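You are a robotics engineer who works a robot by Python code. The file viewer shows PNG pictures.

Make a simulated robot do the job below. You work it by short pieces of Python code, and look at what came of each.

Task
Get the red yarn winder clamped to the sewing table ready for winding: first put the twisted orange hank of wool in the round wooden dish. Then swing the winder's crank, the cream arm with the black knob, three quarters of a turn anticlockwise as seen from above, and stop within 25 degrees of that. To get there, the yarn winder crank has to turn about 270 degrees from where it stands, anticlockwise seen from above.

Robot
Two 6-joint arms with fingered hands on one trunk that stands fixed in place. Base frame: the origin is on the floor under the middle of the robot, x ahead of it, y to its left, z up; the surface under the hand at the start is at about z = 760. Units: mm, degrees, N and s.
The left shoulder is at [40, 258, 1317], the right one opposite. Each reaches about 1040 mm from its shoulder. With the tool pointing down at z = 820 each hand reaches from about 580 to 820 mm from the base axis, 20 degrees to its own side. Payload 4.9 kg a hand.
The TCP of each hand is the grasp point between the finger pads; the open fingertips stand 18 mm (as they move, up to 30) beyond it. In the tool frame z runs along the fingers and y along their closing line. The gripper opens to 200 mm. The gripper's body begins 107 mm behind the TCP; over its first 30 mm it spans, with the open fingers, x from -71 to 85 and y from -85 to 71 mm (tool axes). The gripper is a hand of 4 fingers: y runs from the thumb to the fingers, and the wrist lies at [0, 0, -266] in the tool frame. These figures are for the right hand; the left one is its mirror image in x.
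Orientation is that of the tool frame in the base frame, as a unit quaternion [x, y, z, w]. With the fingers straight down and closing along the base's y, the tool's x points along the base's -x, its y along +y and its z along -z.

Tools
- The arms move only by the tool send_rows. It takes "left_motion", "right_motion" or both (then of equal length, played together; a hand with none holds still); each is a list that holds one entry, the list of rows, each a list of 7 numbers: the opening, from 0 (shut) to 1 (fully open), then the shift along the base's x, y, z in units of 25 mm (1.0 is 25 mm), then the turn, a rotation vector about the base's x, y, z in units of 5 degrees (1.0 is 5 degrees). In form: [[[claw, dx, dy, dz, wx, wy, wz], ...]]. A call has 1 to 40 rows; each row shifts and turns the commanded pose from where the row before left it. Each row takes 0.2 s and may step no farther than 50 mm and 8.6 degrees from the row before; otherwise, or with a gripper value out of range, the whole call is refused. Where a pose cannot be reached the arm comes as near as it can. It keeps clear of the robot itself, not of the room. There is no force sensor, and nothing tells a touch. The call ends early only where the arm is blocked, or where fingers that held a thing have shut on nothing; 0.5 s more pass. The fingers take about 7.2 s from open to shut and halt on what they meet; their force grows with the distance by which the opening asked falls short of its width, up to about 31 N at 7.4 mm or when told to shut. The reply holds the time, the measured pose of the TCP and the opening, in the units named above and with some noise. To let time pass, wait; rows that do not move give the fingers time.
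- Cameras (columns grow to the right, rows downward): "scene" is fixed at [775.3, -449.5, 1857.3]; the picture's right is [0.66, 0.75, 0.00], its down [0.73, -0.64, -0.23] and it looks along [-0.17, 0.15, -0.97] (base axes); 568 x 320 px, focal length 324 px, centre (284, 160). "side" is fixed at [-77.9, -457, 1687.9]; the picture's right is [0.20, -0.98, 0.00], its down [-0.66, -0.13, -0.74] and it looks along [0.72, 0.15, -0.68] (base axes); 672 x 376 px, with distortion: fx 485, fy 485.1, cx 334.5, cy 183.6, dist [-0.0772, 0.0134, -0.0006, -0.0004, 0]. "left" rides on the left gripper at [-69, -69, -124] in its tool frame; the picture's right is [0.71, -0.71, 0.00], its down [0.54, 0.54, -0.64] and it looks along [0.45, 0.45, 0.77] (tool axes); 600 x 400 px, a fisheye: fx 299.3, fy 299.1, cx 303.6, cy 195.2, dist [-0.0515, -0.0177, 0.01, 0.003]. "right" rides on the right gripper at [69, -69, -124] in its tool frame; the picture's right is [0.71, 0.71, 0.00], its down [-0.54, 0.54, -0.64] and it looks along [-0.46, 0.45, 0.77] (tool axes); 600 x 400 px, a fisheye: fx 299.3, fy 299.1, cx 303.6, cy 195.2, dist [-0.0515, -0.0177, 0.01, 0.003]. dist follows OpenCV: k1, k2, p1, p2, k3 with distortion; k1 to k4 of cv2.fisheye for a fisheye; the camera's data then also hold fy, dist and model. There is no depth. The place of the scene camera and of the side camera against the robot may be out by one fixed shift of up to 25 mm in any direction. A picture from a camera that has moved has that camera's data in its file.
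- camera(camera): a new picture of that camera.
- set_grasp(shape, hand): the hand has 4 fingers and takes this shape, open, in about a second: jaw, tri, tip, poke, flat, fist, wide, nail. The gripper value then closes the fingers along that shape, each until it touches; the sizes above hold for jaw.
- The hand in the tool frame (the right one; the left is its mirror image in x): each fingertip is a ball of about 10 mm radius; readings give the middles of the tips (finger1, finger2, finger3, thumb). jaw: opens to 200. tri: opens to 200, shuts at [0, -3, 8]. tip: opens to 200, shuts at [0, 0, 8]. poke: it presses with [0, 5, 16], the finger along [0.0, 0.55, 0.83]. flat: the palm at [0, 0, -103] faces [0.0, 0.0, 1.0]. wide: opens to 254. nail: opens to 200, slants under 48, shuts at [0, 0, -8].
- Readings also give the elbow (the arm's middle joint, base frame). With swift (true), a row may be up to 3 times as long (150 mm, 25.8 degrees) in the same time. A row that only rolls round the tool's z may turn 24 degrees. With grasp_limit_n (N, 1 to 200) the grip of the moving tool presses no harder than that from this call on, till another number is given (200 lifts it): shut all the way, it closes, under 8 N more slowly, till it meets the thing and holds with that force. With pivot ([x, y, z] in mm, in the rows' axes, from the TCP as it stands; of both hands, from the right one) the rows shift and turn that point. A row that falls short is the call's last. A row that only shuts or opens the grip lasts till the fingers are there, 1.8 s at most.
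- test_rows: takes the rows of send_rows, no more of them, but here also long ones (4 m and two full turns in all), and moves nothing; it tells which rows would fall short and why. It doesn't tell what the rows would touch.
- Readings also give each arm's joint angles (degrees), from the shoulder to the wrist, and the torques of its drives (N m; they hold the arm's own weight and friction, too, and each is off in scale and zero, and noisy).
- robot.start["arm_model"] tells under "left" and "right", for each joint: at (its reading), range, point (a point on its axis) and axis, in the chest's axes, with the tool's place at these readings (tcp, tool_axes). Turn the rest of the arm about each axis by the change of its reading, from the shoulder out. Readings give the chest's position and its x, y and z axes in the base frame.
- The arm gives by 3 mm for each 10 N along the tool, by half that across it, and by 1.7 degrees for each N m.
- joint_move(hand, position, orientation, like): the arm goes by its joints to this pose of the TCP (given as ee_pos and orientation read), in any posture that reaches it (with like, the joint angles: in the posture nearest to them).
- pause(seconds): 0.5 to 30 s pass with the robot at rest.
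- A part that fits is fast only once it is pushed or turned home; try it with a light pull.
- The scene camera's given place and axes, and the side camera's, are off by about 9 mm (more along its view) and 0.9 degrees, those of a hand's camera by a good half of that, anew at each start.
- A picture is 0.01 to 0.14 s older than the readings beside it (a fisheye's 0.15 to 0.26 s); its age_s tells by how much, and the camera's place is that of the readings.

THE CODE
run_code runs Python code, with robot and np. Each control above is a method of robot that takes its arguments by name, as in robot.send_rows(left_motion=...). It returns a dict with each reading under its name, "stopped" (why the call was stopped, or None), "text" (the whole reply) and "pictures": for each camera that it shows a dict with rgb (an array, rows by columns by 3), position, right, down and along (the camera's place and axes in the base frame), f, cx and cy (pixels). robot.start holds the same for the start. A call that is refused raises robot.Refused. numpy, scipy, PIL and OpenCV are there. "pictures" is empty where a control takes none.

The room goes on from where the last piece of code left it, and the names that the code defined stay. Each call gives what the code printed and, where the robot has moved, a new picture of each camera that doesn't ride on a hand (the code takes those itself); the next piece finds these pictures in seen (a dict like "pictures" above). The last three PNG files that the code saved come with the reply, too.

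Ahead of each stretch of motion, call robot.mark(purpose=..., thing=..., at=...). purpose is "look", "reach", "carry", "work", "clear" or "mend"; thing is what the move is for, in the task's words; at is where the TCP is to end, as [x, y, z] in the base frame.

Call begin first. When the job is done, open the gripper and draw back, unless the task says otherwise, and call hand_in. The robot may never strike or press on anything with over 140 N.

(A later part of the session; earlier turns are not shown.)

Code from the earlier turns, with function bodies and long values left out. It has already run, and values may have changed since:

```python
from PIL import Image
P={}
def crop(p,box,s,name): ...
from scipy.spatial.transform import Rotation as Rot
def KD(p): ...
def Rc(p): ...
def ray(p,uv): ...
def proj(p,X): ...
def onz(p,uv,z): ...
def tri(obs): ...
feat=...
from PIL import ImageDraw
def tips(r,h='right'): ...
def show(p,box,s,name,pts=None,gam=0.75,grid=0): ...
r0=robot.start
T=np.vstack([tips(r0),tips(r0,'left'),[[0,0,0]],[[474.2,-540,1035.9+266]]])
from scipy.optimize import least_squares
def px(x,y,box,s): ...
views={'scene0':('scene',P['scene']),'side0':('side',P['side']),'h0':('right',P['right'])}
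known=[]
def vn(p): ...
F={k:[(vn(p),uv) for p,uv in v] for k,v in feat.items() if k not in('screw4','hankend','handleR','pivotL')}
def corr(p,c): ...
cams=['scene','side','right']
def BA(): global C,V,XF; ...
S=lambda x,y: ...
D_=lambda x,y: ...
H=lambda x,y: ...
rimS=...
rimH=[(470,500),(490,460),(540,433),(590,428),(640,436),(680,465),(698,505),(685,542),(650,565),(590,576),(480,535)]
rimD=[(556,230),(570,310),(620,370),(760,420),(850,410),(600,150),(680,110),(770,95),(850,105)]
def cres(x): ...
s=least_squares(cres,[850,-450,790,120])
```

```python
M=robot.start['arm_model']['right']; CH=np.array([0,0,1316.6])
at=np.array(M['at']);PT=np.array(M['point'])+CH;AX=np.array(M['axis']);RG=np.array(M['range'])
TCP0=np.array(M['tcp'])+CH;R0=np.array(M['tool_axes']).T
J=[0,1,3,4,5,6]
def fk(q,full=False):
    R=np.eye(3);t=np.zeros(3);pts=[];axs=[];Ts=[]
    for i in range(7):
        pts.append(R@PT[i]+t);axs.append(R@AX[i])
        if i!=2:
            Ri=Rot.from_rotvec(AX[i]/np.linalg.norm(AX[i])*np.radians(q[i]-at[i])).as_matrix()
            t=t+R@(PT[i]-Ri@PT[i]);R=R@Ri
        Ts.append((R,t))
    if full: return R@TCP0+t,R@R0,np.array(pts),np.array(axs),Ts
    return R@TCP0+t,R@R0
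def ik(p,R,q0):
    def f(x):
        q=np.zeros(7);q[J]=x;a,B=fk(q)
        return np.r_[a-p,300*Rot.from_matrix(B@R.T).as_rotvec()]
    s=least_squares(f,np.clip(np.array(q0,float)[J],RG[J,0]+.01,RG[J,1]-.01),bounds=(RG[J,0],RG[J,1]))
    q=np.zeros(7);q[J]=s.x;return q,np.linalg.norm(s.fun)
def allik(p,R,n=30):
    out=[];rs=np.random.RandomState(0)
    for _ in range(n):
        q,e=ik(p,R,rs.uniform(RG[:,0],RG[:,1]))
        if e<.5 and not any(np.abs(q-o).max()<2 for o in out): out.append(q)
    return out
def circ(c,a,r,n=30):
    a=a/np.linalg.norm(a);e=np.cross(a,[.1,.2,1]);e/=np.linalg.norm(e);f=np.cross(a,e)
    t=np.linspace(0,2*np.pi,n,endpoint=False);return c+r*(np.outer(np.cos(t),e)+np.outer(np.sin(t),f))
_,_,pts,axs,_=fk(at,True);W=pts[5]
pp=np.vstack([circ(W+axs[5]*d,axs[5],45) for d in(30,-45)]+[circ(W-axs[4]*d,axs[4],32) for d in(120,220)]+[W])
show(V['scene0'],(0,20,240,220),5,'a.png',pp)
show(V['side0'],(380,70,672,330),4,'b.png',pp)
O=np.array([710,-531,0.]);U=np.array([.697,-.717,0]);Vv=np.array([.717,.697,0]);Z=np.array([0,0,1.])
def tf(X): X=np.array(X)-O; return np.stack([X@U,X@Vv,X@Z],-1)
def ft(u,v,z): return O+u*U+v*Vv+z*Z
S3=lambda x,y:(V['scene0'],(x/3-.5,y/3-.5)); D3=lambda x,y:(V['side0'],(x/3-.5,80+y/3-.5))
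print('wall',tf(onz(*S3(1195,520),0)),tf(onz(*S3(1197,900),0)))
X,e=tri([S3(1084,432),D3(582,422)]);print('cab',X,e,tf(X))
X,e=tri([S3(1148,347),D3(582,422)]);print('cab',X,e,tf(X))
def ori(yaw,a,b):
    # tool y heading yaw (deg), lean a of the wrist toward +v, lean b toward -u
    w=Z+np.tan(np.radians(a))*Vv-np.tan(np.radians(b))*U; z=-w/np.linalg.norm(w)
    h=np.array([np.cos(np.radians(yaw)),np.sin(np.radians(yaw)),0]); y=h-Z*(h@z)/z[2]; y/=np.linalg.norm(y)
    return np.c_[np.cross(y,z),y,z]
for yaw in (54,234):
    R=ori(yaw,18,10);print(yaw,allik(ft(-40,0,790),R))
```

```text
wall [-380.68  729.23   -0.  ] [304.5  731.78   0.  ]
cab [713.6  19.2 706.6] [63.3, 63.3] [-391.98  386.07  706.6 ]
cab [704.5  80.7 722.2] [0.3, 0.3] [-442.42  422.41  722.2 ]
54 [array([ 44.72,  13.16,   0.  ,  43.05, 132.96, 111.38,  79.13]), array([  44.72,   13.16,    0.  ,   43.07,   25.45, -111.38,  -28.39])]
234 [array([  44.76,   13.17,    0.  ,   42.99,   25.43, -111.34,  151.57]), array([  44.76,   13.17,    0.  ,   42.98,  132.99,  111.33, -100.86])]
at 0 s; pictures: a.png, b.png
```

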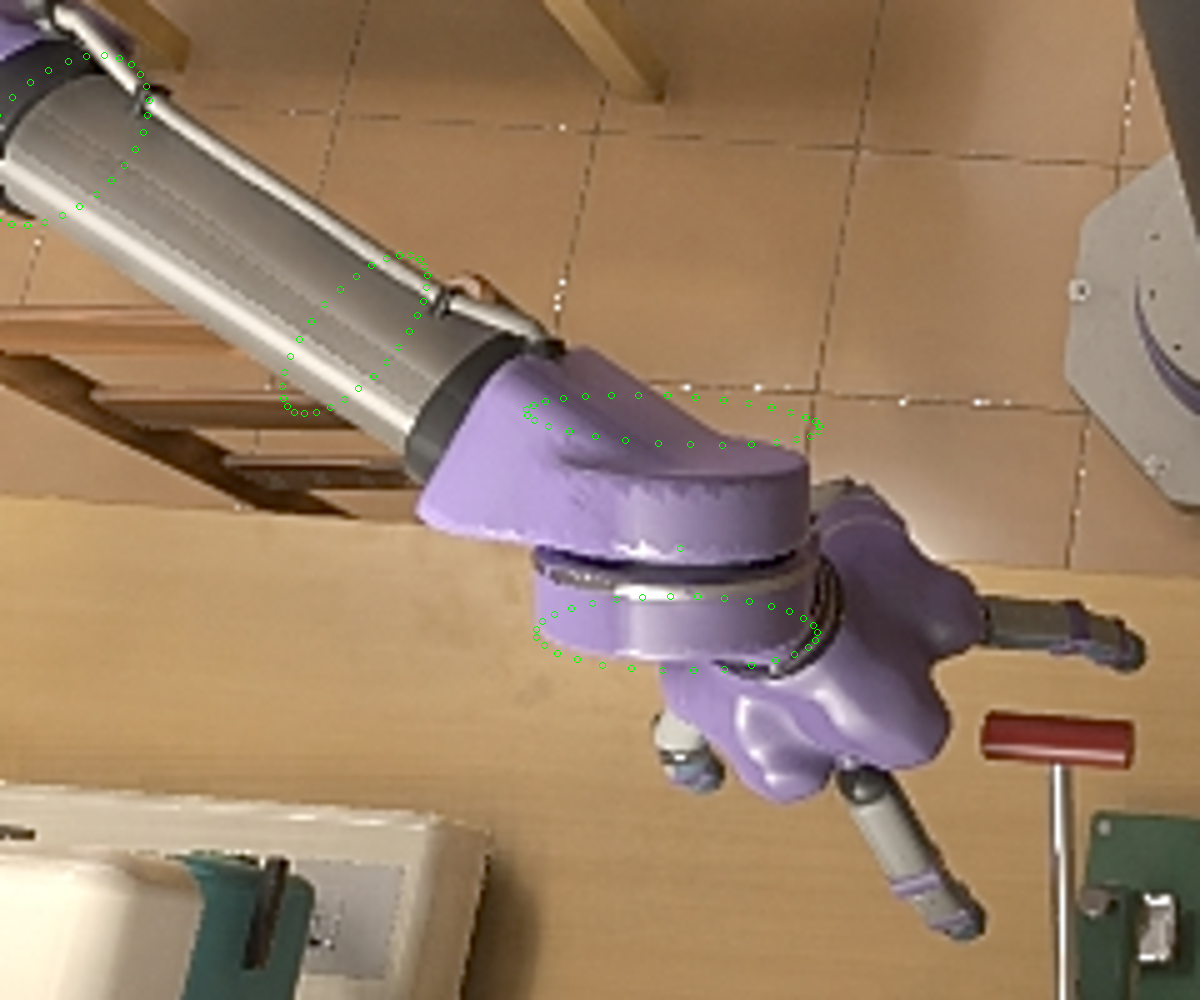

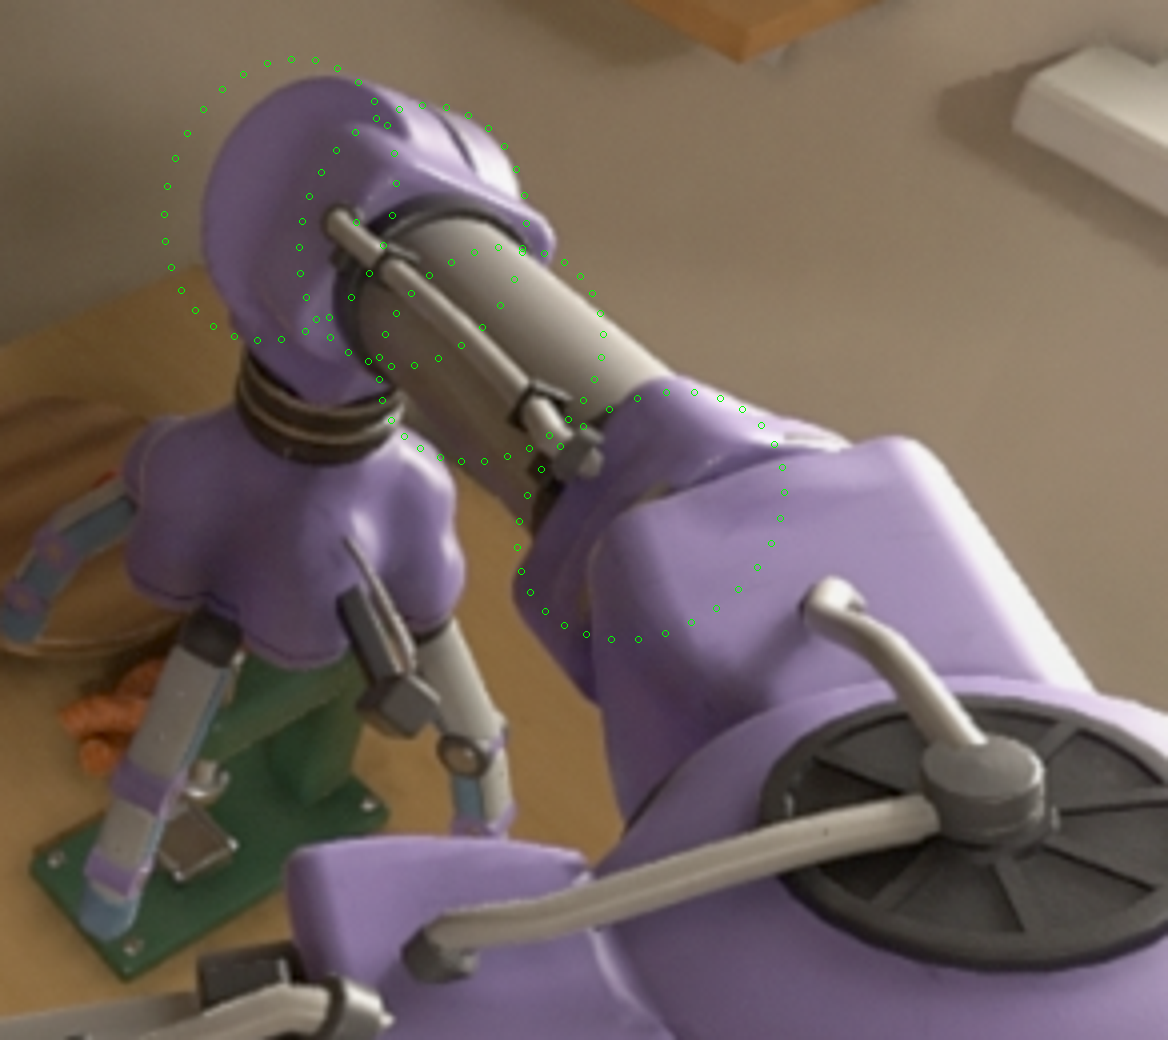

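```python
p0=np.array(r0['right_ee_pos']);Rs=Rot.from_quat(r0['right_orientation']).as_matrix()
pp=np.vstack([circ(p0+Z*d,Z+1e-6,69,40) for d in(105,140)]+[p0+Rs@np.array(a) for a in [(69,-69,-124),(0,50,-107),(50,0,-107),(-50,0,-107),(0,-50,-107)]])
a=show(V['scene0'],(110,100,240,220),6,'a.png',pp)
b=show(V['side0'],(370,140,530,320),4,'b.png',pp)
def cat(ims,name):
    im=Image.new('RGB',(sum(i.width for i in ims),max(i.height for i in ims)));x=0
    for i in ims: im.paste(i,(x,0));x+=i.width
    im.save(name)
cat([a,b],'a.png')
show(V['side0'],(270,180,390,280),10,'b.png')
show(V['h0'],(330,160,460,290),8,'c.png')
H4=lambda x,y:(V['h0'],px(x,y,(160,70),4))
for k,v in {'g0':[D_(596,503),H4(806,512)],'g1':[D_(640,398),H4(772,635)],'g2':[D_(668,372),H4(738,665)],'ramfoot':[D_(955,580),H4(452,375)]}.items():
    X,e=tri(v);print(k,X,e,tf(X))
def onv(p,uv,v):
    o,d=ray(p,uv);return o+d*(v-(o-O)@Vv)/(d@Vv)
print('arm',[tf(onv(*H4(*q),-107)) for q in [(445,460),(450,400),(190,505),(195,555)]], tf(onv(*H4(500,525),-74)),tf(onv(*H4(155,643),-108)))
```

```text
g0 [ 646.2 -378.5  787. ] [1.1, 1.1] [-153.81   60.55  787.  ]
g1 [ 663.5 -394.2  846.5] [1.1, 1.1] [-130.5    62.01  846.5 ]
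g2 [ 672.9 -405.3  856.9] [1.3, 1.3] [-115.99   61.01  856.9 ]
ramfoot [ 587.9 -542.2  848.9] [2.0, 2.0] [-77.07 -95.35 848.9 ]
arm [array([ -87.3 , -107.  ,  914.62]), array([ -86.31, -107.  ,  886.75]), array([   6.55, -107.  ,  885.86]), array([  -3.75, -107.  ,  913.55])] [-86.23 -74.   905.24] [  -0.13 -108.    948.38]
at 0 s; pictures: a.png, b.png, c.png
```

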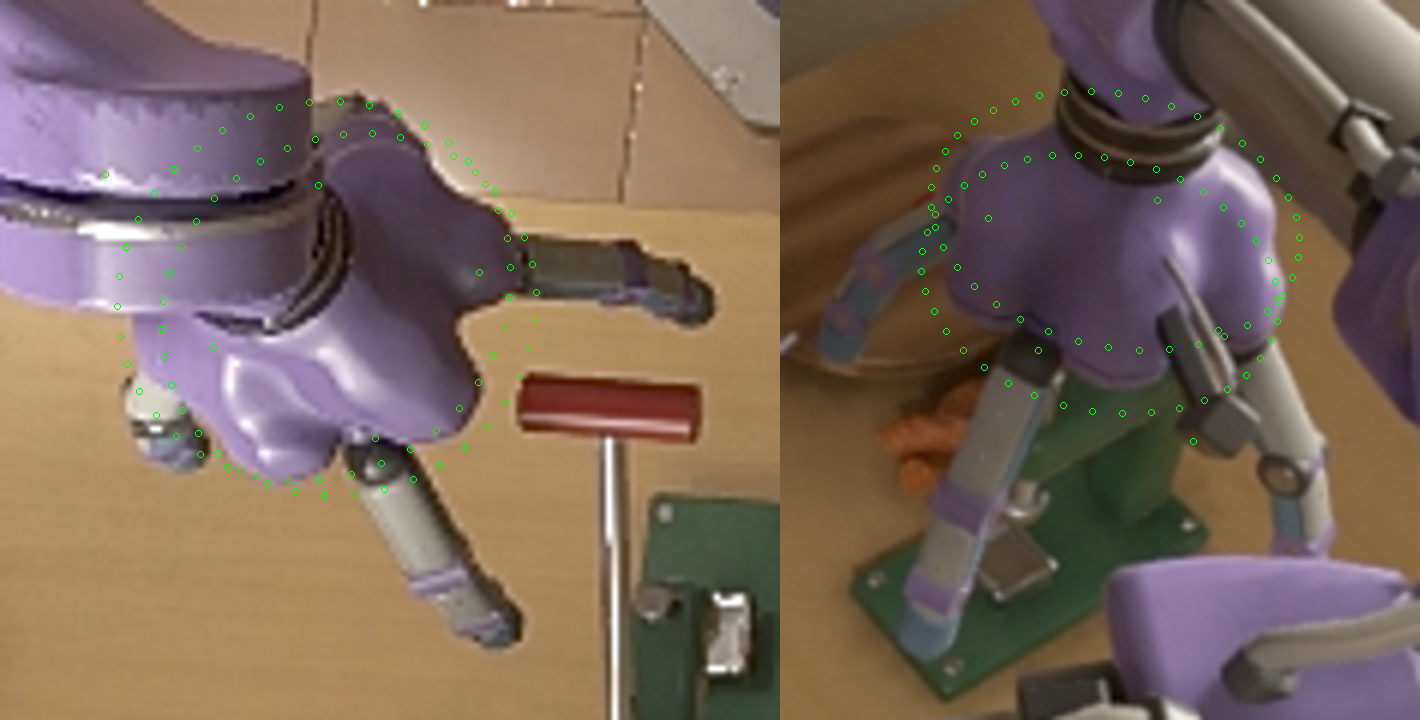

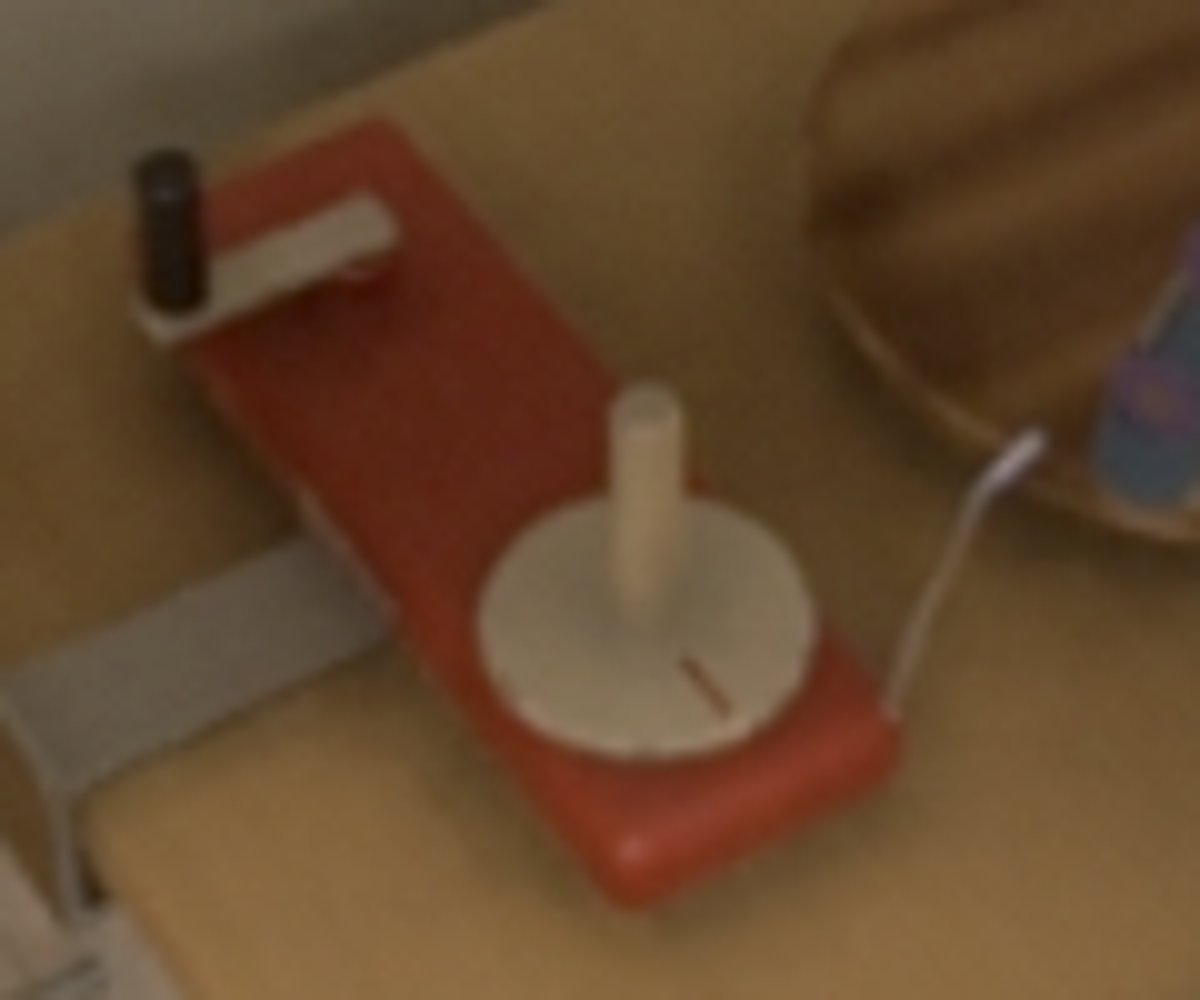

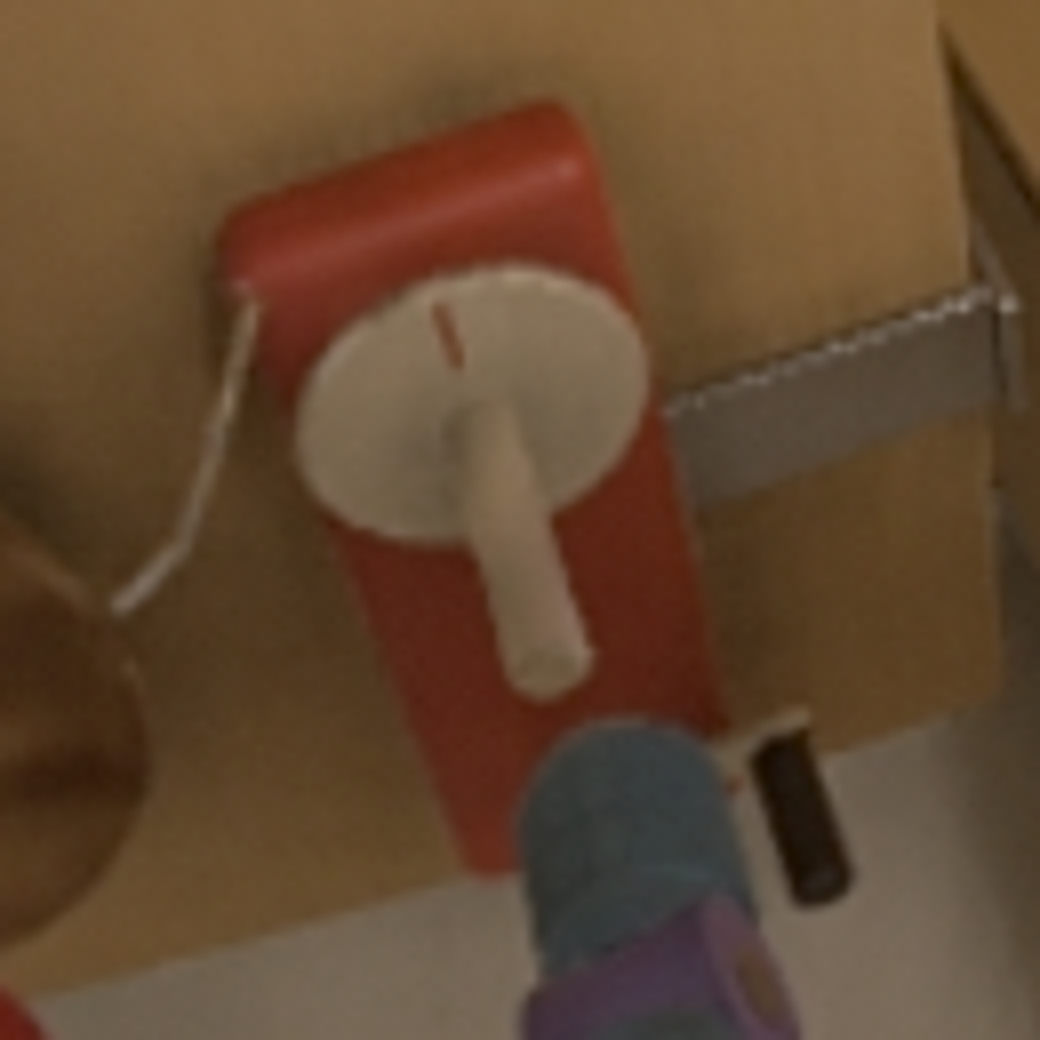

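```python
def toolplane(p,uv,r,ax,val):
    o,d=ray(p,uv);R=Rot.from_quat(r['right_orientation']).as_matrix();o=R.T@(o-np.array(r['right_ee_pos']));d=R.T@d
    return o+d*(val-o[ax])/d[ax]
for q in [(217,247),(266,122)]: print(toolplane(*H(*q),r0,0,11))
for q in [(1025,249),(961,125)]: print(toolplane(*H(*q),r0,1,-11))
for q in [(270,720)]: print(toolplane(*H(*q),r0,0,0))
for q in [(980,700)]: print(toolplane(*H(*q),r0,1,0))
def seg(a,b,r,n=None):
    a=np.array(a,float);b=np.array(b,float);n=n or max(2,int(np.linalg.norm(a-b)/6)+1)
    return np.c_[np.linspace(a,b,n),np.full(n,r)]
def dcap(X,a,b,r):
    a=np.array(a,float);b=np.array(b,float);t=np.clip((X-a)@(b-a)/((b-a)@(b-a)),0,1)
    return np.linalg.norm(X-a-np.outer(t,b-a),axis=1)-r
def dbox(X,lo,hi):
    lo=np.array(lo);hi=np.array(hi);q=np.abs(X-(lo+hi)/2)-(hi-lo)/2
    return np.linalg.norm(np.maximum(q,0),axis=1)+np.minimum(q.max(1),0)
DISH=[20,152,786,116]
OB={'handle':lambda X:dcap(X,(-141,-120,1071),(-141,-60,1071),14),
'lever':lambda X:dcap(X,(21,-92,960),(-141,-91,1071),6),
'column':lambda X:dbox(X,(-3,-113,760),(42,-70,972)),
'arm':lambda X:dbox(X,(-94,-110,880),(0,-72,920)),
'ram':lambda X:dcap(X,(-75,-91,850),(-75,-91,942),12),
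'pbase':lambda X:dbox(X,(-150,-136,750),(52,-45,775)),
'guide':lambda X:np.minimum(dcap(X,(-154,61,787),(-130,61,847),2.5),dcap(X,(-130,61,847),(-116,61,857),2.5)),
'spindle':lambda X:dcap(X,(-190,110,790),(-190,110,860),11),
'winder':lambda X:dbox(X,(-226,55,750),(-146,300,790)),
'rim':lambda X:np.hypot(np.hypot(X[:,0]-DISH[0],X[:,1]-DISH[1])-(DISH[3]-2),X[:,2]-(DISH[2]-2))-2,
'table':lambda X:X[:,2]-758}
def finger(dirv,r,z=8):
    d=np.array(dirv,float);return np.vstack([seg(d*52+[0,0,-107],d*max(r,(r+52)/2+15)+[0,0,-45 if z>0 else -60],13),seg(d*max(r,(r+52)/2+15)+[0,0,-45 if z>0 else -60],d*r+[0,0,z],10.5)])
def handpts(shape,w):
    r=w/2+10
    fs={'f2':finger((0,1,0),r),'th':finger((0,-1,0),r)}
    if shape=='tip': fs.update(f1=finger((1,0,0),146,-18),f3=finger((-1,0,0),146,-18))
    else: fs.update(f1=finger((1,0,0),r),f3=finger((-1,0,0),r))
    t=np.linspace(0,2*np.pi,48,endpoint=False)
    fs['palm']=np.vstack([np.c_[rr*np.cos(t),rr*np.sin(t),np.full(48,z),np.full(48,8)] for rr,z in[(20,-111),(35,-111),(48,-111),(61,-111),(61,-125),(61,-140),(55,-155)]]+[seg((0,0,-160),(0,0,-230),35)])
    fs['cam']=np.vstack([seg((69,-69,-128),(69,-69,-130),21),seg((69,-69,-130),(40,-40,-150),10)])
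    return fs
def clear(q,shape='tip',w=60,top=4,skip=()):
    p,R,pts,axs,_=fk(q,True);parts={k:np.c_[v[:,:3]@R.T+p,v[:,3]] for k,v in handpts(shape,w).items()}
    W=pts[5];parts['wrist']=np.vstack([[*W,55],[*(W-axs[4]*45),45]]);parts['fore']=seg(W,W-axs[4]*230,37);parts['fore2']=seg(W-axs[4]*260,pts[3],58)
    out=[]
    for k,v in parts.items():
        X=tf(v[:,:3])
        for o,f in OB.items():
            if (k,o) not in skip and o not in skip: out.append((round(float((f(X)-v[:,3]).min()),1),k,o))
    return sorted(out)[:top]
sk=[(a,b) for a in('f2','th') for b in('rim','pbase','table')]
for yaw in(44,54,224,234):
  for u0 in(-35,):
    for a in(6,10,14,18):
      for b in(0,5,10):
        R=ori(yaw,a,b);q,e=ik(ft(u0,0,790),R,[44,13,0,43,25,-111,-28 if yaw<100 else 150])
        print(yaw,u0,a,b,round(e,1),q.round(0),clear(q,skip=sk,top=3))
```

```text
[ 11.   -90.11 -61.01]
[  11.   -103.93  -25.61]
[ 90.16 -11.   -61.15]
[102.88 -11.   -23.62]
[   0.    -56.23 -109.64]
[  55.61    0.   -108.66]
44 -35 6 0 0.0 [  48.   19.    0.   38.   43. -110.  -23.] [(-27.7, 'fore', 'handle'), (-0.7, 'cam', 'arm'), (5.3, 'fore', 'lever')]
44 -35 6 5 0.0 [  42.   19.    0.   48.   41. -110.  -21.] [(-16.7, 'fore', 'handle'), (5.6, 'cam', 'arm'), (12.3, 'th', 'arm')]
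44 -35 6 10 0.0 [  38.   18.    0.   55.   38. -108.  -20.] [(-5.5, 'fore', 'handle'), (10.8, 'wrist', 'handle'), (12.4, 'th', 'arm')]
44 -35 10 0 0.0 [  52.   17.    0.   32.   37. -109.  -23.] [(-14.5, 'fore', 'handle'), (8.5, 'cam', 'arm'), (16.8, 'th', 'arm')]
44 -35 10 5 0.0 [  45.   17.    0.   43.   37. -111.  -21.] [(-4.6, 'fore', 'handle'), (12.0, 'cam', 'arm'), (16.9, 'th', 'arm')]
44 -35 10 10 0.0 [  40.   16.    0.   51.   34. -109.  -20.] [(6.7, 'fore', 'handle'), (14.3, 'f1', 'table'), (17.1, 'th', 'arm')]
44 -35 14 0 0.0 [  57.   16.    0.   22.   30. -106.  -24.] [(0.7, 'fore', 'handle'), (18.2, 'cam', 'arm'), (20.9, 'th', 'arm')]
44 -35 14 5 0.0 [  48.   15.    0.   37.   31. -110.  -21.] [(8.2, 'fore', 'handle'), (19.7, 'cam', 'arm'), (21.0, 'th', 'arm')]
44 -35 14 10 0.0 [  43.   15.    0.   47.   29. -110.  -20.] [(14.7, 'f1', 'table'), (15.7, 'palm', 'guide'), (19.2, 'fore', 'handle')]
44 -35 18 0 4.3 [  64.   14.    0.   10.   22. -100.  -25.] [(17.9, 'fore', 'handle'), (22.4, 'th', 'arm'), (25.3, 'f1', 'guide')]
44 -35 18 5 0.0 [  52.   14.    0.   30.   26. -109.  -21.] [(20.7, 'palm', 'guide'), (21.1, 'fore', 'handle'), (22.2, 'f1', 'guide')]
44 -35 18 10 0.0 [  46.   13.    0.   41.   25. -110.  -20.] [(11.6, 'palm', 'guide'), (15.3, 'f1', 'table'), (21.9, 'f1', 'guide')]
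54 -35 6 0 0.0 [  48.   19.    0.   38.   43. -110.  -33.] [(-27.7, 'fore', 'handle'), (-12.7, 'cam', 'arm'), (-3.0, 'cam', 'ram')]
54 -35 6 5 0.0 [  42.   19.    0.   48.   41. -110.  -31.] [(-16.7, 'fore', 'handle'), (-11.1, 'cam', 'arm'), (3.6, 'cam', 'ram')]
54 -35 6 10 0.0 [  38.   18.    0.   55.   38. -108.  -31.] [(-5.5, 'fore', 'handle'), (-2.0, 'cam', 'arm'), (10.8, 'wrist', 'handle')]
54 -35 10 0 0.0 [  52.   17.    0.   32.   37. -109.  -33.] [(-14.5, 'fore', 'handle'), (-2.3, 'cam', 'arm'), (5.5, 'cam', 'ram')]
54 -35 10 5 0.0 [  45.   17.    0.   43.   37. -111.  -31.] [(-4.6, 'fore', 'handle'), (-3.4, 'cam', 'arm'), (10.5, 'cam', 'ram')]
54 -35 10 10 0.0 [  40.   16.    0.   51.   34. -109.  -30.] [(1.9, 'cam', 'arm'), (6.7, 'fore', 'handle'), (16.7, 'cam', 'ram')]
54 -35 14 0 0.0 [  57.   16.    0.   22.   30. -106.  -33.] [(0.7, 'fore', 'handle'), (8.1, 'cam', 'arm'), (14.8, 'cam', 'ram')]
54 -35 14 5 0.0 [  48.   15.    0.   37.   31. -110.  -30.] [(6.2, 'cam', 'arm'), (8.2, 'fore', 'handle'), (18.4, 'cam', 'ram')]
54 -35 14 10 0.0 [  43.   15.    0.   47.   29. -110.  -30.] [(8.5, 'cam', 'arm'), (15.7, 'palm', 'guide'), (19.2, 'fore', 'handle')]
54 -35 18 0 4.2 [  64.   14.    0.   10.   22. -100.  -34.] [(16.7, 'cam', 'arm'), (17.9, 'fore', 'handle'), (22.2, 'th', 'column')]
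54 -35 18 5 0.0 [  52.   14.    0.   30.   26. -109.  -30.] [(16.3, 'cam', 'arm'), (20.5, 'palm', 'guide'), (21.1, 'fore', 'handle')]
54 -35 18 10 0.0 [  46.   13.    0.   41.   25. -110.  -29.] [(11.6, 'palm', 'guide'), (16.8, 'cam', 'arm'), (23.1, 'f1', 'table')]
224 -35 6 0 0.0 [  48.   19.    0.   38.   43. -110.  157.] [(-27.9, 'fore', 'handle'), (5.1, 'fore', 'lever'), (12.2, 'f2', 'arm')]
224 -35 6 5 0.0 [  42.   19.    0.   47.   41. -110.  159.] [(-16.8, 'fore', 'handle'), (12.3, 'f2', 'arm'), (14.2, 'fore', 'lever')]
224 -35 6 10 0.0 [  38.   18.    0.   55.   38. -108.  160.] [(-5.7, 'fore', 'handle'), (10.8, 'wrist', 'handle'), (12.4, 'f2', 'arm')]
224 -35 10 0 0.0 [  52.   17.    0.   32.   37. -109.  157.] [(-14.6, 'fore', 'handle'), (16.8, 'f2', 'arm'), (19.6, 'fore', 'lever')]
224 -35 10 5 0.0 [  45.   17.    0.   43.   37. -111.  159.] [(-4.7, 'fore', 'handle'), (16.9, 'f2', 'arm'), (23.1, 'palm', 'arm')]
224 -35 10 10 0.0 [  40.   16.    0.   51.   34. -109.  160.] [(6.5, 'fore', 'handle'), (14.3, 'f3', 'table'), (17.1, 'f2', 'arm')]
224 -35 14 0 0.0 [  57.   16.    0.   22.   30. -106.  156.] [(0.7, 'fore', 'handle'), (20.9, 'f2', 'arm'), (25.8, 'f2', 'column')]
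224 -35 14 5 0.0 [  48.   15.    0.   37.   31. -110.  159.] [(8.1, 'fore', 'handle'), (21.0, 'f2', 'arm'), (24.3, 'palm', 'guide')]
224 -35 14 10 0.0 [  43.   15.    0.   47.   29. -110.  160.] [(14.7, 'f3', 'table'), (15.7, 'palm', 'guide'), (19.0, 'fore', 'handle')]
224 -35 18 0 4.4 [  64.   14.    0.   10.   22. -100.  155.] [(17.8, 'fore', 'handle'), (22.4, 'f2', 'arm'), (25.3, 'f3', 'guide')]
224 -35 18 5 0.0 [  53.   14.    0.   30.   26. -108.  159.] [(20.7, 'palm', 'guide'), (20.9, 'fore', 'handle'), (22.2, 'f3', 'guide')]
224 -35 18 10 0.0 [  46.   13.    0.   41.   25. -110.  160.] [(11.6, 'palm', 'guide'), (15.3, 'f3', 'table'), (21.9, 'f3', 'guide')]
234 -35 6 0 0.0 [  48.   19.    0.   38.   43. -110.  147.] [(-27.8, 'fore', 'handle'), (5.2, 'fore', 'lever'), (13.0, 'f2', 'arm')]
234 -35 6 5 0.0 [  42.   19.    0.   47.   41. -110.  149.] [(-16.8, 'fore', 'handle'), (12.9, 'f2', 'arm'), (14.2, 'fore', 'lever')]
234 -35 6 10 0.0 [  38.   18.    0.   55.   38. -108.  149.] [(-5.7, 'fore', 'handle'), (10.8, 'wrist', 'handle'), (12.9, 'f2', 'arm')]
234 -35 10 0 0.0 [  52.   17.    0.   31.   37. -109.  147.] [(-14.6, 'fore', 'handle'), (15.6, 'f2', 'column'), (17.6, 'f2', 'arm')]
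234 -35 10 5 0.0 [  45.   17.    0.   43.   37. -110.  149.] [(-4.7, 'fore', 'handle'), (17.5, 'f2', 'arm'), (18.8, 'f2', 'column')]
234 -35 10 10 0.0 [  40.   16.    0.   51.   34. -109.  150.] [(6.5, 'fore', 'handle'), (17.5, 'f2', 'arm'), (19.0, 'f3', 'table')]
234 -35 14 0 0.0 [  57.   16.    0.   22.   30. -106.  146.] [(0.7, 'fore', 'handle'), (18.4, 'f2', 'column'), (21.7, 'f2', 'arm')]
234 -35 14 5 0.0 [  48.   15.    0.   37.   31. -110.  150.] [(8.1, 'fore', 'handle'), (21.3, 'f2', 'column'), (21.6, 'f2', 'arm')]
234 -35 14 10 0.0 [  43.   15.    0.   47.   29. -110.  150.] [(15.7, 'palm', 'guide'), (19.1, 'fore', 'handle'), (21.0, 'f3', 'table')]
234 -35 18 0 4.4 [  64.   14.    0.   10.   22. -100.  146.] [(17.8, 'fore', 'handle'), (22.3, 'f2', 'column'), (23.1, 'f2', 'arm')]
234 -35 18 5 0.0 [  53.   14.    0.   30.   26. -108.  150.] [(20.5, 'palm', 'guide'), (20.9, 'fore', 'handle'), (24.3, 'f2', 'column')]
234 -35 18 10 0.0 [  46.   13.    0.   41.   25. -110.  151.] [(11.6, 'palm', 'guide'), (23.1, 'f3', 'table'), (25.2, 'f2', 'arm')]
at 0 s; pictures: none, as the robot has not moved
```

```python
Rg=ori(44,15,9)
def simj(qa,qb,shape='jaw',w=200,n=13):
    for t in np.linspace(0,1,n):
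        q=qa+(qb-qa)*t;p,R,pts,_,_=fk(q,True)
        print(round(t,2),p.round(0),tf(p).round(0),'tilt',round(np.degrees(np.arccos(-R[2,2]))),'elb',pts[3].round(0),clear(q,shape,w,top=2))
qb,e=ik(ft(-50,90,1100),Rg,[44,13,0,43,25,-111,-28]);print(qb,e)
simj(at,qb)
qa,e=ik(p0+[-10,-10,110],Rs,at);print(qa,e)
simj(qa,qb)
```

```text
[  67.22    8.58    0.     49.31   58.58 -164.     13.9 ] 0.2023571823971957
0.0 [ 475. -540. 1036.] [-157. -175. 1036.] tilt 0 elb [ 101. -612. 1422.] [(28.6, 'f2', 'handle'), (30.6, 'f3', 'lever')]
0.08 [ 495. -592. 1052.] [-106. -196. 1052.] tilt 5 elb [  81. -626. 1377.] [(-20.7, 'f2', 'handle'), (-14.2, 'f2', 'lever')]
0.17 [ 509. -638. 1059.] [ -63. -219. 1059.] tilt 9 elb [  73. -631. 1327.] [(10.4, 'f2', 'lever'), (31.2, 'f2', 'handle')]
0.25 [ 520. -675. 1056.] [ -30. -236. 1056.] tilt 11 elb [  77. -629. 1277.] [(39.4, 'f2', 'lever'), (72.5, 'f2', 'handle')]
0.33 [ 531. -699. 1045.] [  -4. -246. 1045.] tilt 12 elb [  93. -619. 1230.] [(53.8, 'f2', 'lever'), (64.3, 'f2', 'column')]
0.42 [ 545. -709. 1028.] [  13. -242. 1028.] tilt 12 elb [ 120. -601. 1189.] [(47.9, 'f2', 'column'), (52.6, 'f2', 'lever')]
0.5 [ 565. -703. 1009.] [  22. -224. 1009.] tilt 10 elb [ 156. -576. 1156.] [(25.7, 'f2', 'column'), (38.0, 'f2', 'lever')]
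0.58 [ 590. -683.  995.] [  25. -192.  995.] tilt 8 elb [ 199. -545. 1134.] [(8.9, 'f2', 'column'), (23.6, 'f2', 'lever')]
0.67 [ 620. -649.  988.] [  22. -147.  988.] tilt 6 elb [ 244. -507. 1125.] [(17.8, 'f1', 'lever'), (22.3, 'f2', 'column')]
0.75 [ 653. -604.  994.] [ 13. -92. 994.] tilt 6 elb [ 289. -464. 1128.] [(-0.9, 'f1', 'lever'), (20.0, 'f1', 'ram')]
0.83 [ 686. -551. 1014.] [  -2.  -32. 1014.] tilt 8 elb [ 331. -417. 1143.] [(30.2, 'f1', 'handle'), (39.6, 'th', 'lever')]
0.92 [ 716. -493. 1049.] [ -23.   30. 1049.] tilt 12 elb [ 367. -367. 1169.] [(39.2, 'th', 'lever'), (75.6, 'f1', 'handle')]
1.0 [ 740. -432. 1100.] [ -50.   90. 1100.] tilt 17 elb [ 393. -314. 1204.] [(88.1, 'th', 'handle'), (101.8, 'th', 'lever')]
[   1.26  106.33    0.    104.6   139.54 -105.46  -17.5 ] 5.138918207260778e-13
0.0 [ 464. -550. 1146.] [-158. -189. 1146.] tilt 0 elb [  70. -616. 1422.] [(62.6, 'f2', 'handle'), (70.7, 'f2', 'lever')]
0.08 [ 485. -597. 1150.] [-110. -208. 1150.] tilt 5 elb [  66. -628. 1373.] [(49.2, 'f2', 'handle'), (58.0, 'f2', 'lever')]
0.17 [ 501. -639. 1146.] [ -68. -225. 1146.] tilt 9 elb [  72. -631. 1324.] [(64.4, 'f2', 'handle'), (75.9, 'f2', 'lever')]
0.25 [ 517. -671. 1134.] [ -34. -236. 1134.] tilt 11 elb [  87. -628. 1276.] [(89.8, 'f2', 'handle'), (94.7, 'f2', 'lever')]
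0.33 [ 533. -693. 1114.] [  -7. -239. 1114.] tilt 12 elb [ 111. -616. 1234.] [(100.5, 'f1', 'handle'), (101.2, 'f2', 'lever')]
0.42 [ 553. -701. 1091.] [  13. -231. 1091.] tilt 12 elb [ 143. -598. 1197.] [(91.0, 'f1', 'handle'), (95.8, 'f2', 'lever')]
0.5 [ 576. -696. 1068.] [  25. -211. 1068.] tilt 11 elb [ 180. -573. 1169.] [(72.5, 'f1', 'handle'), (82.3, 'f2', 'lever')]
0.58 [ 603. -676. 1048.] [  30. -178. 1048.] tilt 9 elb [ 221. -541. 1150.] [(45.5, 'f1', 'handle'), (55.5, 'f1', 'lever')]
0.67 [ 633. -644. 1035.] [  27. -134. 1035.] tilt 7 elb [ 263. -504. 1142.] [(11.4, 'f1', 'lever'), (27.8, 'f1', 'handle')]
0.75 [ 663. -601. 1032.] [  18.  -82. 1032.] tilt 6 elb [ 303. -461. 1144.] [(6.7, 'f1', 'lever'), (19.0, 'f1', 'handle')]
0.83 [ 693. -550. 1041.] [   1.  -26. 1041.] tilt 8 elb [ 340. -415. 1156.] [(30.0, 'f1', 'handle'), (52.0, 'th', 'lever')]
0.92 [ 719. -493. 1064.] [ -21.   33. 1064.] tilt 12 elb [ 370. -365. 1176.] [(53.3, 'th', 'lever'), (74.5, 'f1', 'handle')]
1.0 [ 740. -432. 1100.] [ -50.   90. 1100.] tilt 17 elb [ 393. -314. 1204.] [(88.1, 'th', 'handle'), (101.8, 'th', 'lever')]
at 0 s; pictures: none, as the robot has not moved
```

```python
from scipy.optimize import minimize
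from scipy.spatial.transform import Slerp
import time
HP={k:np.vstack(list(handpts(k,200).values())) for k in('jaw','tip')}
def cl_pose(p,R,shape):
    v=HP[shape][::2];X=tf(v[:,:3]@R.T+p);return min((OB[o](X)-v[:,3]).min() for o in('handle','lever','column','arm','ram','guide','spindle'))
def jpath(qa,qb,n=17):
    L=[fk(qa+(qb-qa)*t) for t in np.linspace(0,1,n)];ps=np.array([l[0] for l in L])
    return min(cl_pose(p,R,'jaw') for p,R in L),min(ps[0,2],ps[-1,2])-ps[:,2].min(),dcap(ps,ps[0],ps[-1],0).max(),np.linalg.norm(np.diff(ps,axis=0),axis=1).sum()
pg=ft(-45,25,880);res=[];t0=time.time()
A=[]
for d in [(0,0,0),(-60,0,0),(-80,20,30),(-100,60,0),(-20,0,110),(-20,-10,140),(0,0,160),(-60,0,80)]:
    qa,e=ik(p0+d,Rs,at)
    if e<.5:A.append((d,qa))
B=[]
for u,v,z,a,b in [(-60,60,1120,15,20),(-90,60,1130,10,20),(-100,90,1100,10,15),(-60,40,1150,10,25),(-150,100,1100,10,15),(-150,100,1150,10,25),(-250,80,1050,10,10),(-300,40,1030,5,5),(-340,-20,1030,0,0),(-380,0,1000,0,0),(-20,40,1100,10,20),(0,20,1100,10,25)]:
    qb,e=ik(ft(u,v,z),ori(44,a,b),[44,13,0,43,25,-111,-28])
    if e<.5:B.append(((u,v,z,a,b),qb))
for d,qa in A:
    for k,qb in B:
        c,sag,dev,L=jpath(qa,qb);res.append((round(np.linalg.norm(d)+L+np.linalg.norm(ft(*k[:3])-pg)),round(c),round(sag),round(dev),d,k,round(qb[5])))
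for r in sorted(res):
    if r[1]>20: print(r)
print(time.time()-t0)
```

```text
0.3390507698059082
at 0 s; pictures: none, as the robot has not moved
```

```python
print(len(A),len(B),p0,Rs,at)
for r in sorted(res)[:20]: print(r)
print(ik(p0+[0,0,0],Rs,at),ik(p0+(0,0,0),Rs,at))
```

```text
4 2 [ 474.2 -540.  1035.9] [[-0.9   0.43  0.  ]
 [ 0.43  0.9   0.  ]
 [ 0.    0.   -1.  ]] [-14.34 108.32   0.   105.7  128.27 -84.59 -24.55]
(657, -20, 12, 152, (0, 0, 0), (0, 20, 1100, 10, 25), -145)
(676, -18, 20, 155, (0, 0, 0), (-20, 40, 1100, 10, 20), -154)
(738, -7, 26, 130, (-20, 0, 110), (0, 20, 1100, 10, 25), -145)
(756, -11, 32, 139, (-20, 0, 110), (-20, 40, 1100, 10, 20), -154)
(796, -4, 25, 142, (-20, -10, 140), (0, 20, 1100, 10, 25), -145)
(815, -10, 31, 151, (-20, -10, 140), (-20, 40, 1100, 10, 20), -154)
(884, -5, 35, 182, (0, 0, 160), (0, 20, 1100, 10, 25), -145)
(908, -10, 43, 190, (0, 0, 160), (-20, 40, 1100, 10, 20), -154)
(array([-14.13, 107.93,   0.  , 105.74, 128.17, -84.9 , -24.48]), np.float64(4.406432821363991e-14)) (array([-14.13, 107.93,   0.  , 105.74, 128.17, -84.9 , -24.48]), np.float64(4.406432821363991e-14))
at 0 s; pictures: none, as the robot has not moved
```

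```python
res=[]
for d in [(0,0,110),(-20,10,110),(-10,20,120),(0,30,130),(-30,40,110),(-40,60,100),(-60,80,70),(20,30,130),(-70,80,20)]:
  for yaw,a,b in [(64.8,0,0),(60,0,10),(55,0,18)]:
    R=ori(yaw,a,b)
    qb,e=ik(p0+d,R,[0,60,0,105,100,-110,-17])
    if e<.5: print(d,(yaw,a,b),qb.round(0),np.round(jpath(at,qb,25)))
    else: print(d,(yaw,a,b),'no',qb.round(0))
```

```text
(0, 0, 110) (64.8, 0, 0) no [  25.   71.    0.  105.  153. -164.   26.]
(0, 0, 110) (60, 0, 10) [  14.   88.    0.  113.  128. -124.    5.] [ 29.   0.   8. 111.]
(0, 0, 110) (55, 0, 18) no [  12.   90.    0.  118.  119. -120.   11.]
(-20, 10, 110) (64.8, 0, 0) [  21.   77.    0.  108.  148. -151.   18.] [ 29.   0.  24. 125.]
(-20, 10, 110) (60, 0, 10) no [  13.   90.    0.  115.  130. -125.    7.]
(-20, 10, 110) (55, 0, 18) no [  13.   90.    0.  120.  122. -123.   15.]
(-10, 20, 120) (64.8, 0, 0) no [  25.   73.    0.  109.  156. -164.   30.]
(-10, 20, 120) (60, 0, 10) [  14.   90.    0.  116.  130. -124.    8.] [ 29.   0.   9. 123.]
(-10, 20, 120) (55, 0, 18) no [  14.   90.    0.  121.  122. -123.   16.]
(0, 30, 130) (64.8, 0, 0) no [  26.   72.    0.  109.  157. -164.   31.]
(0, 30, 130) (60, 0, 10) no [  26.   71.    0.  115.  148. -164.   37.]
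(0, 30, 130) (55, 0, 18) [  19.   83.    0.  121.  125. -133.   21.] [ 29.   0.  18. 139.]
(-30, 40, 110) (64.8, 0, 0) [  21.   78.    0.  113.  149. -151.   22.] [ 26.   0.  26. 135.]
(-30, 40, 110) (60, 0, 10) no [  14.   90.    0.  120.  131. -125.   12.]
(-30, 40, 110) (55, 0, 18) no [  13.   90.    0.  125.  123. -124.   21.]
(-40, 60, 100) (64.8, 0, 0) [  15.   84.    0.  117.  142. -135.   13.] [ 13.   0.  15. 128.]
(-40, 60, 100) (60, 0, 10) no [  12.   90.    0.  123.  130. -124.   15.]
(-40, 60, 100) (55, 0, 18) no [  12.   90.    0.  129.  123. -124.   24.]
(-60, 80, 70) (64.8, 0, 0) no [   8.   90.    0.  121.  136. -122.    9.]
(-60, 80, 70) (60, 0, 10) no [   8.   90.    0.  128.  127. -121.   18.]
(-60, 80, 70) (55, 0, 18) no [   7.   90.    0.  133.  119. -121.   28.]
(20, 30, 130) (64.8, 0, 0) no [  27.   69.    0.  108.  154. -164.   29.]
(20, 30, 130) (60, 0, 10) no [  27.   68.    0.  114.  145. -164.   35.]
(20, 30, 130) (55, 0, 18) no [  26.   67.    0.  119.  137. -164.   40.]
(-70, 80, 20) (64.8, 0, 0) no [   1.   90.    0.  122.  128. -114.    5.]
(-70, 80, 20) (60, 0, 10) no [   0.   90.    0.  129.  118. -113.   16.]
(-70, 80, 20) (55, 0, 18) no [  -1.   90.    0.  135.  109. -114.   27.]
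at 0 s; pictures: none, as the robot has not moved
```

```python
robot.mark(purpose='reach',thing='twisted orange hank of wool',at=[float(x) for x in ft(-38,0,790).round()])
r=robot.set_grasp(shape='tip',hand='right')
print(r['text'])
```

```text
time_s: 0.9
left_ee_pos: [346.8, 258.3, 739.4]
left_orientation: [0.0, 1.0, 0.0, 0.0]
left_grip_width: 199.9
left_shape: jaw
left_fingertips: [[-109.8, 0.0, 7.5], [0.2, 109.6, 8.0], [109.8, -0.5, 8.1], [-0.4, -110.1, 7.6]]
left_joint angles: [-18.7, 0.0, 0.0, 121.0, 45.8, -128.1, 135.8]
left_joint torques: [5.65, -0.89, -0.08, 12.29, 0.05, 0.07, -0.02]
left_elbow: [-49.9, 257.4, 954.5]
right_ee_pos: [474.3, -540.0, 1036.0]
right_orientation: [0.218, 0.976, 0.001, 0.0]
right_grip_width: 200.0
right_shape: tip
right_fingertips: [[143.5, 0.3, -10.9], [-0.2, 108.2, 7.7], [-142.9, -0.3, -10.5], [-0.4, -109.9, 7.6]]
right_joint angles: [-14.3, 108.3, 0.0, 105.7, 128.3, -84.6, -24.6]
right_joint torques: [10.12, 29.75, -0.35, -5.99, -0.01, -0.03, 0.05]
right_elbow: [99.4, -613.8, 1422.1]
chest position: [1.0, -1.2, 1316.6]
chest axes: [[1.0, 0.0, 0.0], [0.0, 1.0, 0.0], [0.0, 0.0, 1.0]]
at 1 s; pictures: scene, side
```

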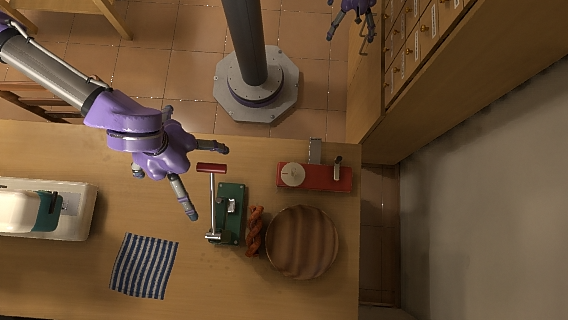

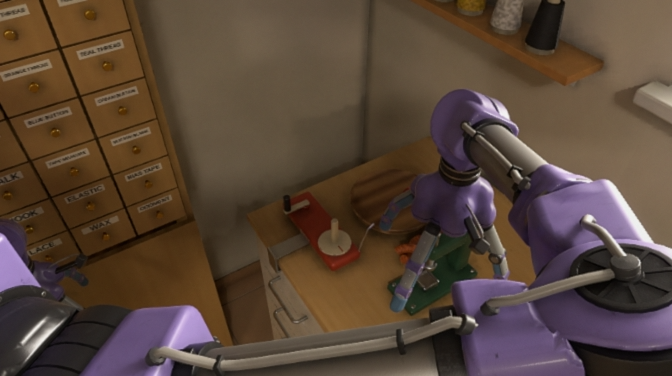

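```python
def finger(dirv,r,z=8):
    d=np.array(dirv,float);m=d*max((r+56)/2+20,0)+[0,0,-52] if z>0 else d*98+[0,0,-68]
    if z>0 and r>80: m=d*(88 if r>100 else 85)+[0,0,-59]
    return np.vstack([seg(d*56+[0,0,-109],m,13),seg(m,d*r+[0,0,z],10.5)])
_h=handpts
def handpts(shape,w):
    fs=_h(shape,w)
    if shape=='tip': fs.update(f1=finger((1,0,0),143.5,-10.7),f3=finger((-1,0,0),143.5,-10.7))
    return fs
HPw={w:np.vstack([v for k,v in handpts('tip',w).items() if k!='palm']+[handpts('tip',w)['palm'][144:240:3]]) for w in(200,160,100)}
def clp(L,w):
    v=HPw[w];X=np.vstack([tf(v[:,:3]@R.T+p) for p,R in L]);rr=np.tile(v[:,3],len(L))
    return np.min([OB[o](X)-rr for o in('handle','lever','column','ram')],axis=0).reshape(len(L),-1).min(1)
qp,e=ik(ft(-30,45,920),ori(44,15,9),[44,13,0,43,25,-111,-28]);print(qp,e,clear(qp))
def full(x): q=np.zeros(7);q[J]=x;return q
def legs(x):
    qa,qb=full(x[:6]),full(x[6:]);return [[fk(a+(b-a)*t) for t in np.linspace(0,1,n)] for a,b,n in[(at,qa,6),(qa,qb,12),(qb,qp,12)]]
def cost(x,v=False):
    Ls=legs(x);c=0
    for i,(L,w) in enumerate(zip(Ls,(200,160,160))):
        ps=np.array([l[0] for l in L]);ln=np.linalg.norm(np.diff(ps,axis=0),axis=1).sum()
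        rot=sum(np.degrees(np.arccos(np.clip((np.trace(a[1]@b[1].T)-1)/2,-1,1))) for a,b in zip(L,L[1:]))
        cl=clp(L,w);c+=ln+2*rot+.5*(np.maximum((28 if i==0 else 45)-cl,0)**2).sum()
        if i==1:
            sag=min(ps[0,2],ps[-1,2])-ps[:,2].min();dev=dcap(ps,ps[0],ps[-1],0).max();c+=max(sag-10,0)**2+max(dev-60,0)**2
            st=clp([(ps[0]+(ps[-1]-ps[0])*t,L[k][1]) for k,t in enumerate(np.linspace(0,1,12))],w);c+=.5*(np.maximum(35-st,0)**2).sum()
        if v: print(round(ln),round(rot),cl.round(0),ps[-1].round(0),tf(ps[-1]).round(0),L[-1][1][:,2])
    if v: print(sag,dev)
    return c
R0=Rot.from_matrix(R0).as_matrix()
lo=RG[J,0]+12;hi=RG[J,1]-12;ba=list(zip(lo,hi));bb=list(zip(lo,hi));ba[1]=(100,140);bb[1]=(0,70)
t0=time.time();sols=[]
for xb in([50,25,70,70,-140,10],[35,55,90,100,-140,10]):
    s=minimize(cost,np.r_[[1,106,105,135,-105,-17],xb],method='L-BFGS-B',bounds=ba+bb,options=dict(maxiter=60,eps=1e-2));sols.append(s.x)
    print(s.fun,s.x.round(0));cost(s.x,True)
print(time.time()-t0)
```

```text
[  53.08   12.53    0.     48.17   36.85 -129.77  -10.65] 4.796374507153221e-13 [(40.3, 'cam', 'handle'), (60.4, 'th', 'column'), (63.6, 'f1', 'spindle'), (65.0, 'f1', 'guide')]
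1067.3923735371284 [   2.  100.  115.  113.  -83.  -22.   44.   16.  101.   77. -152.   12.]
115 22 [25. 28. 30. 37. 50. 70.] [ 537. -498. 1123.] [-144. -101. 1123.] [ 0.35 -0.03 -0.94]
267 24 [54. 46. 44. 49. 53. 47. 44. 44. 46. 52. 63. 89.] [ 703. -369. 1165.] [-121.  108. 1165.] [ 0.51 -0.07 -0.86]
277 38 [89. 84. 81. 79. 78. 76. 65. 55. 47. 42. 34. 26.] [ 721. -478.  920.] [-30.  45. 920.] [-0.08 -0.29 -0.95]
10.566017197283827 58.11530263896531
926.7252792644612 [  -3.  100.  131.  102.  -77.    4.    9.    4.  131.   51. -145.    7.]
153 22 [25. 31. 30. 30. 31. 47.] [ 492. -394. 1072.] [-250.  -61. 1072.] [ 0.37 -0.01 -0.93]
143 28 [47. 47. 46. 44. 45. 44. 45. 46. 48. 50. 54. 57.] [ 536. -319. 1008.] [-274.   23. 1008.] [ 0.47 -0.19 -0.86]
274 33 [57. 69. 78. 65. 54. 51. 54. 49. 45. 43. 40. 26.] [ 721. -478.  920.] [-30.  45. 920.] [-0.08 -0.29 -0.95]
0.0 41.078226630031544
14.599693298339844
at 1 s; pictures: none, as the robot has not moved
```

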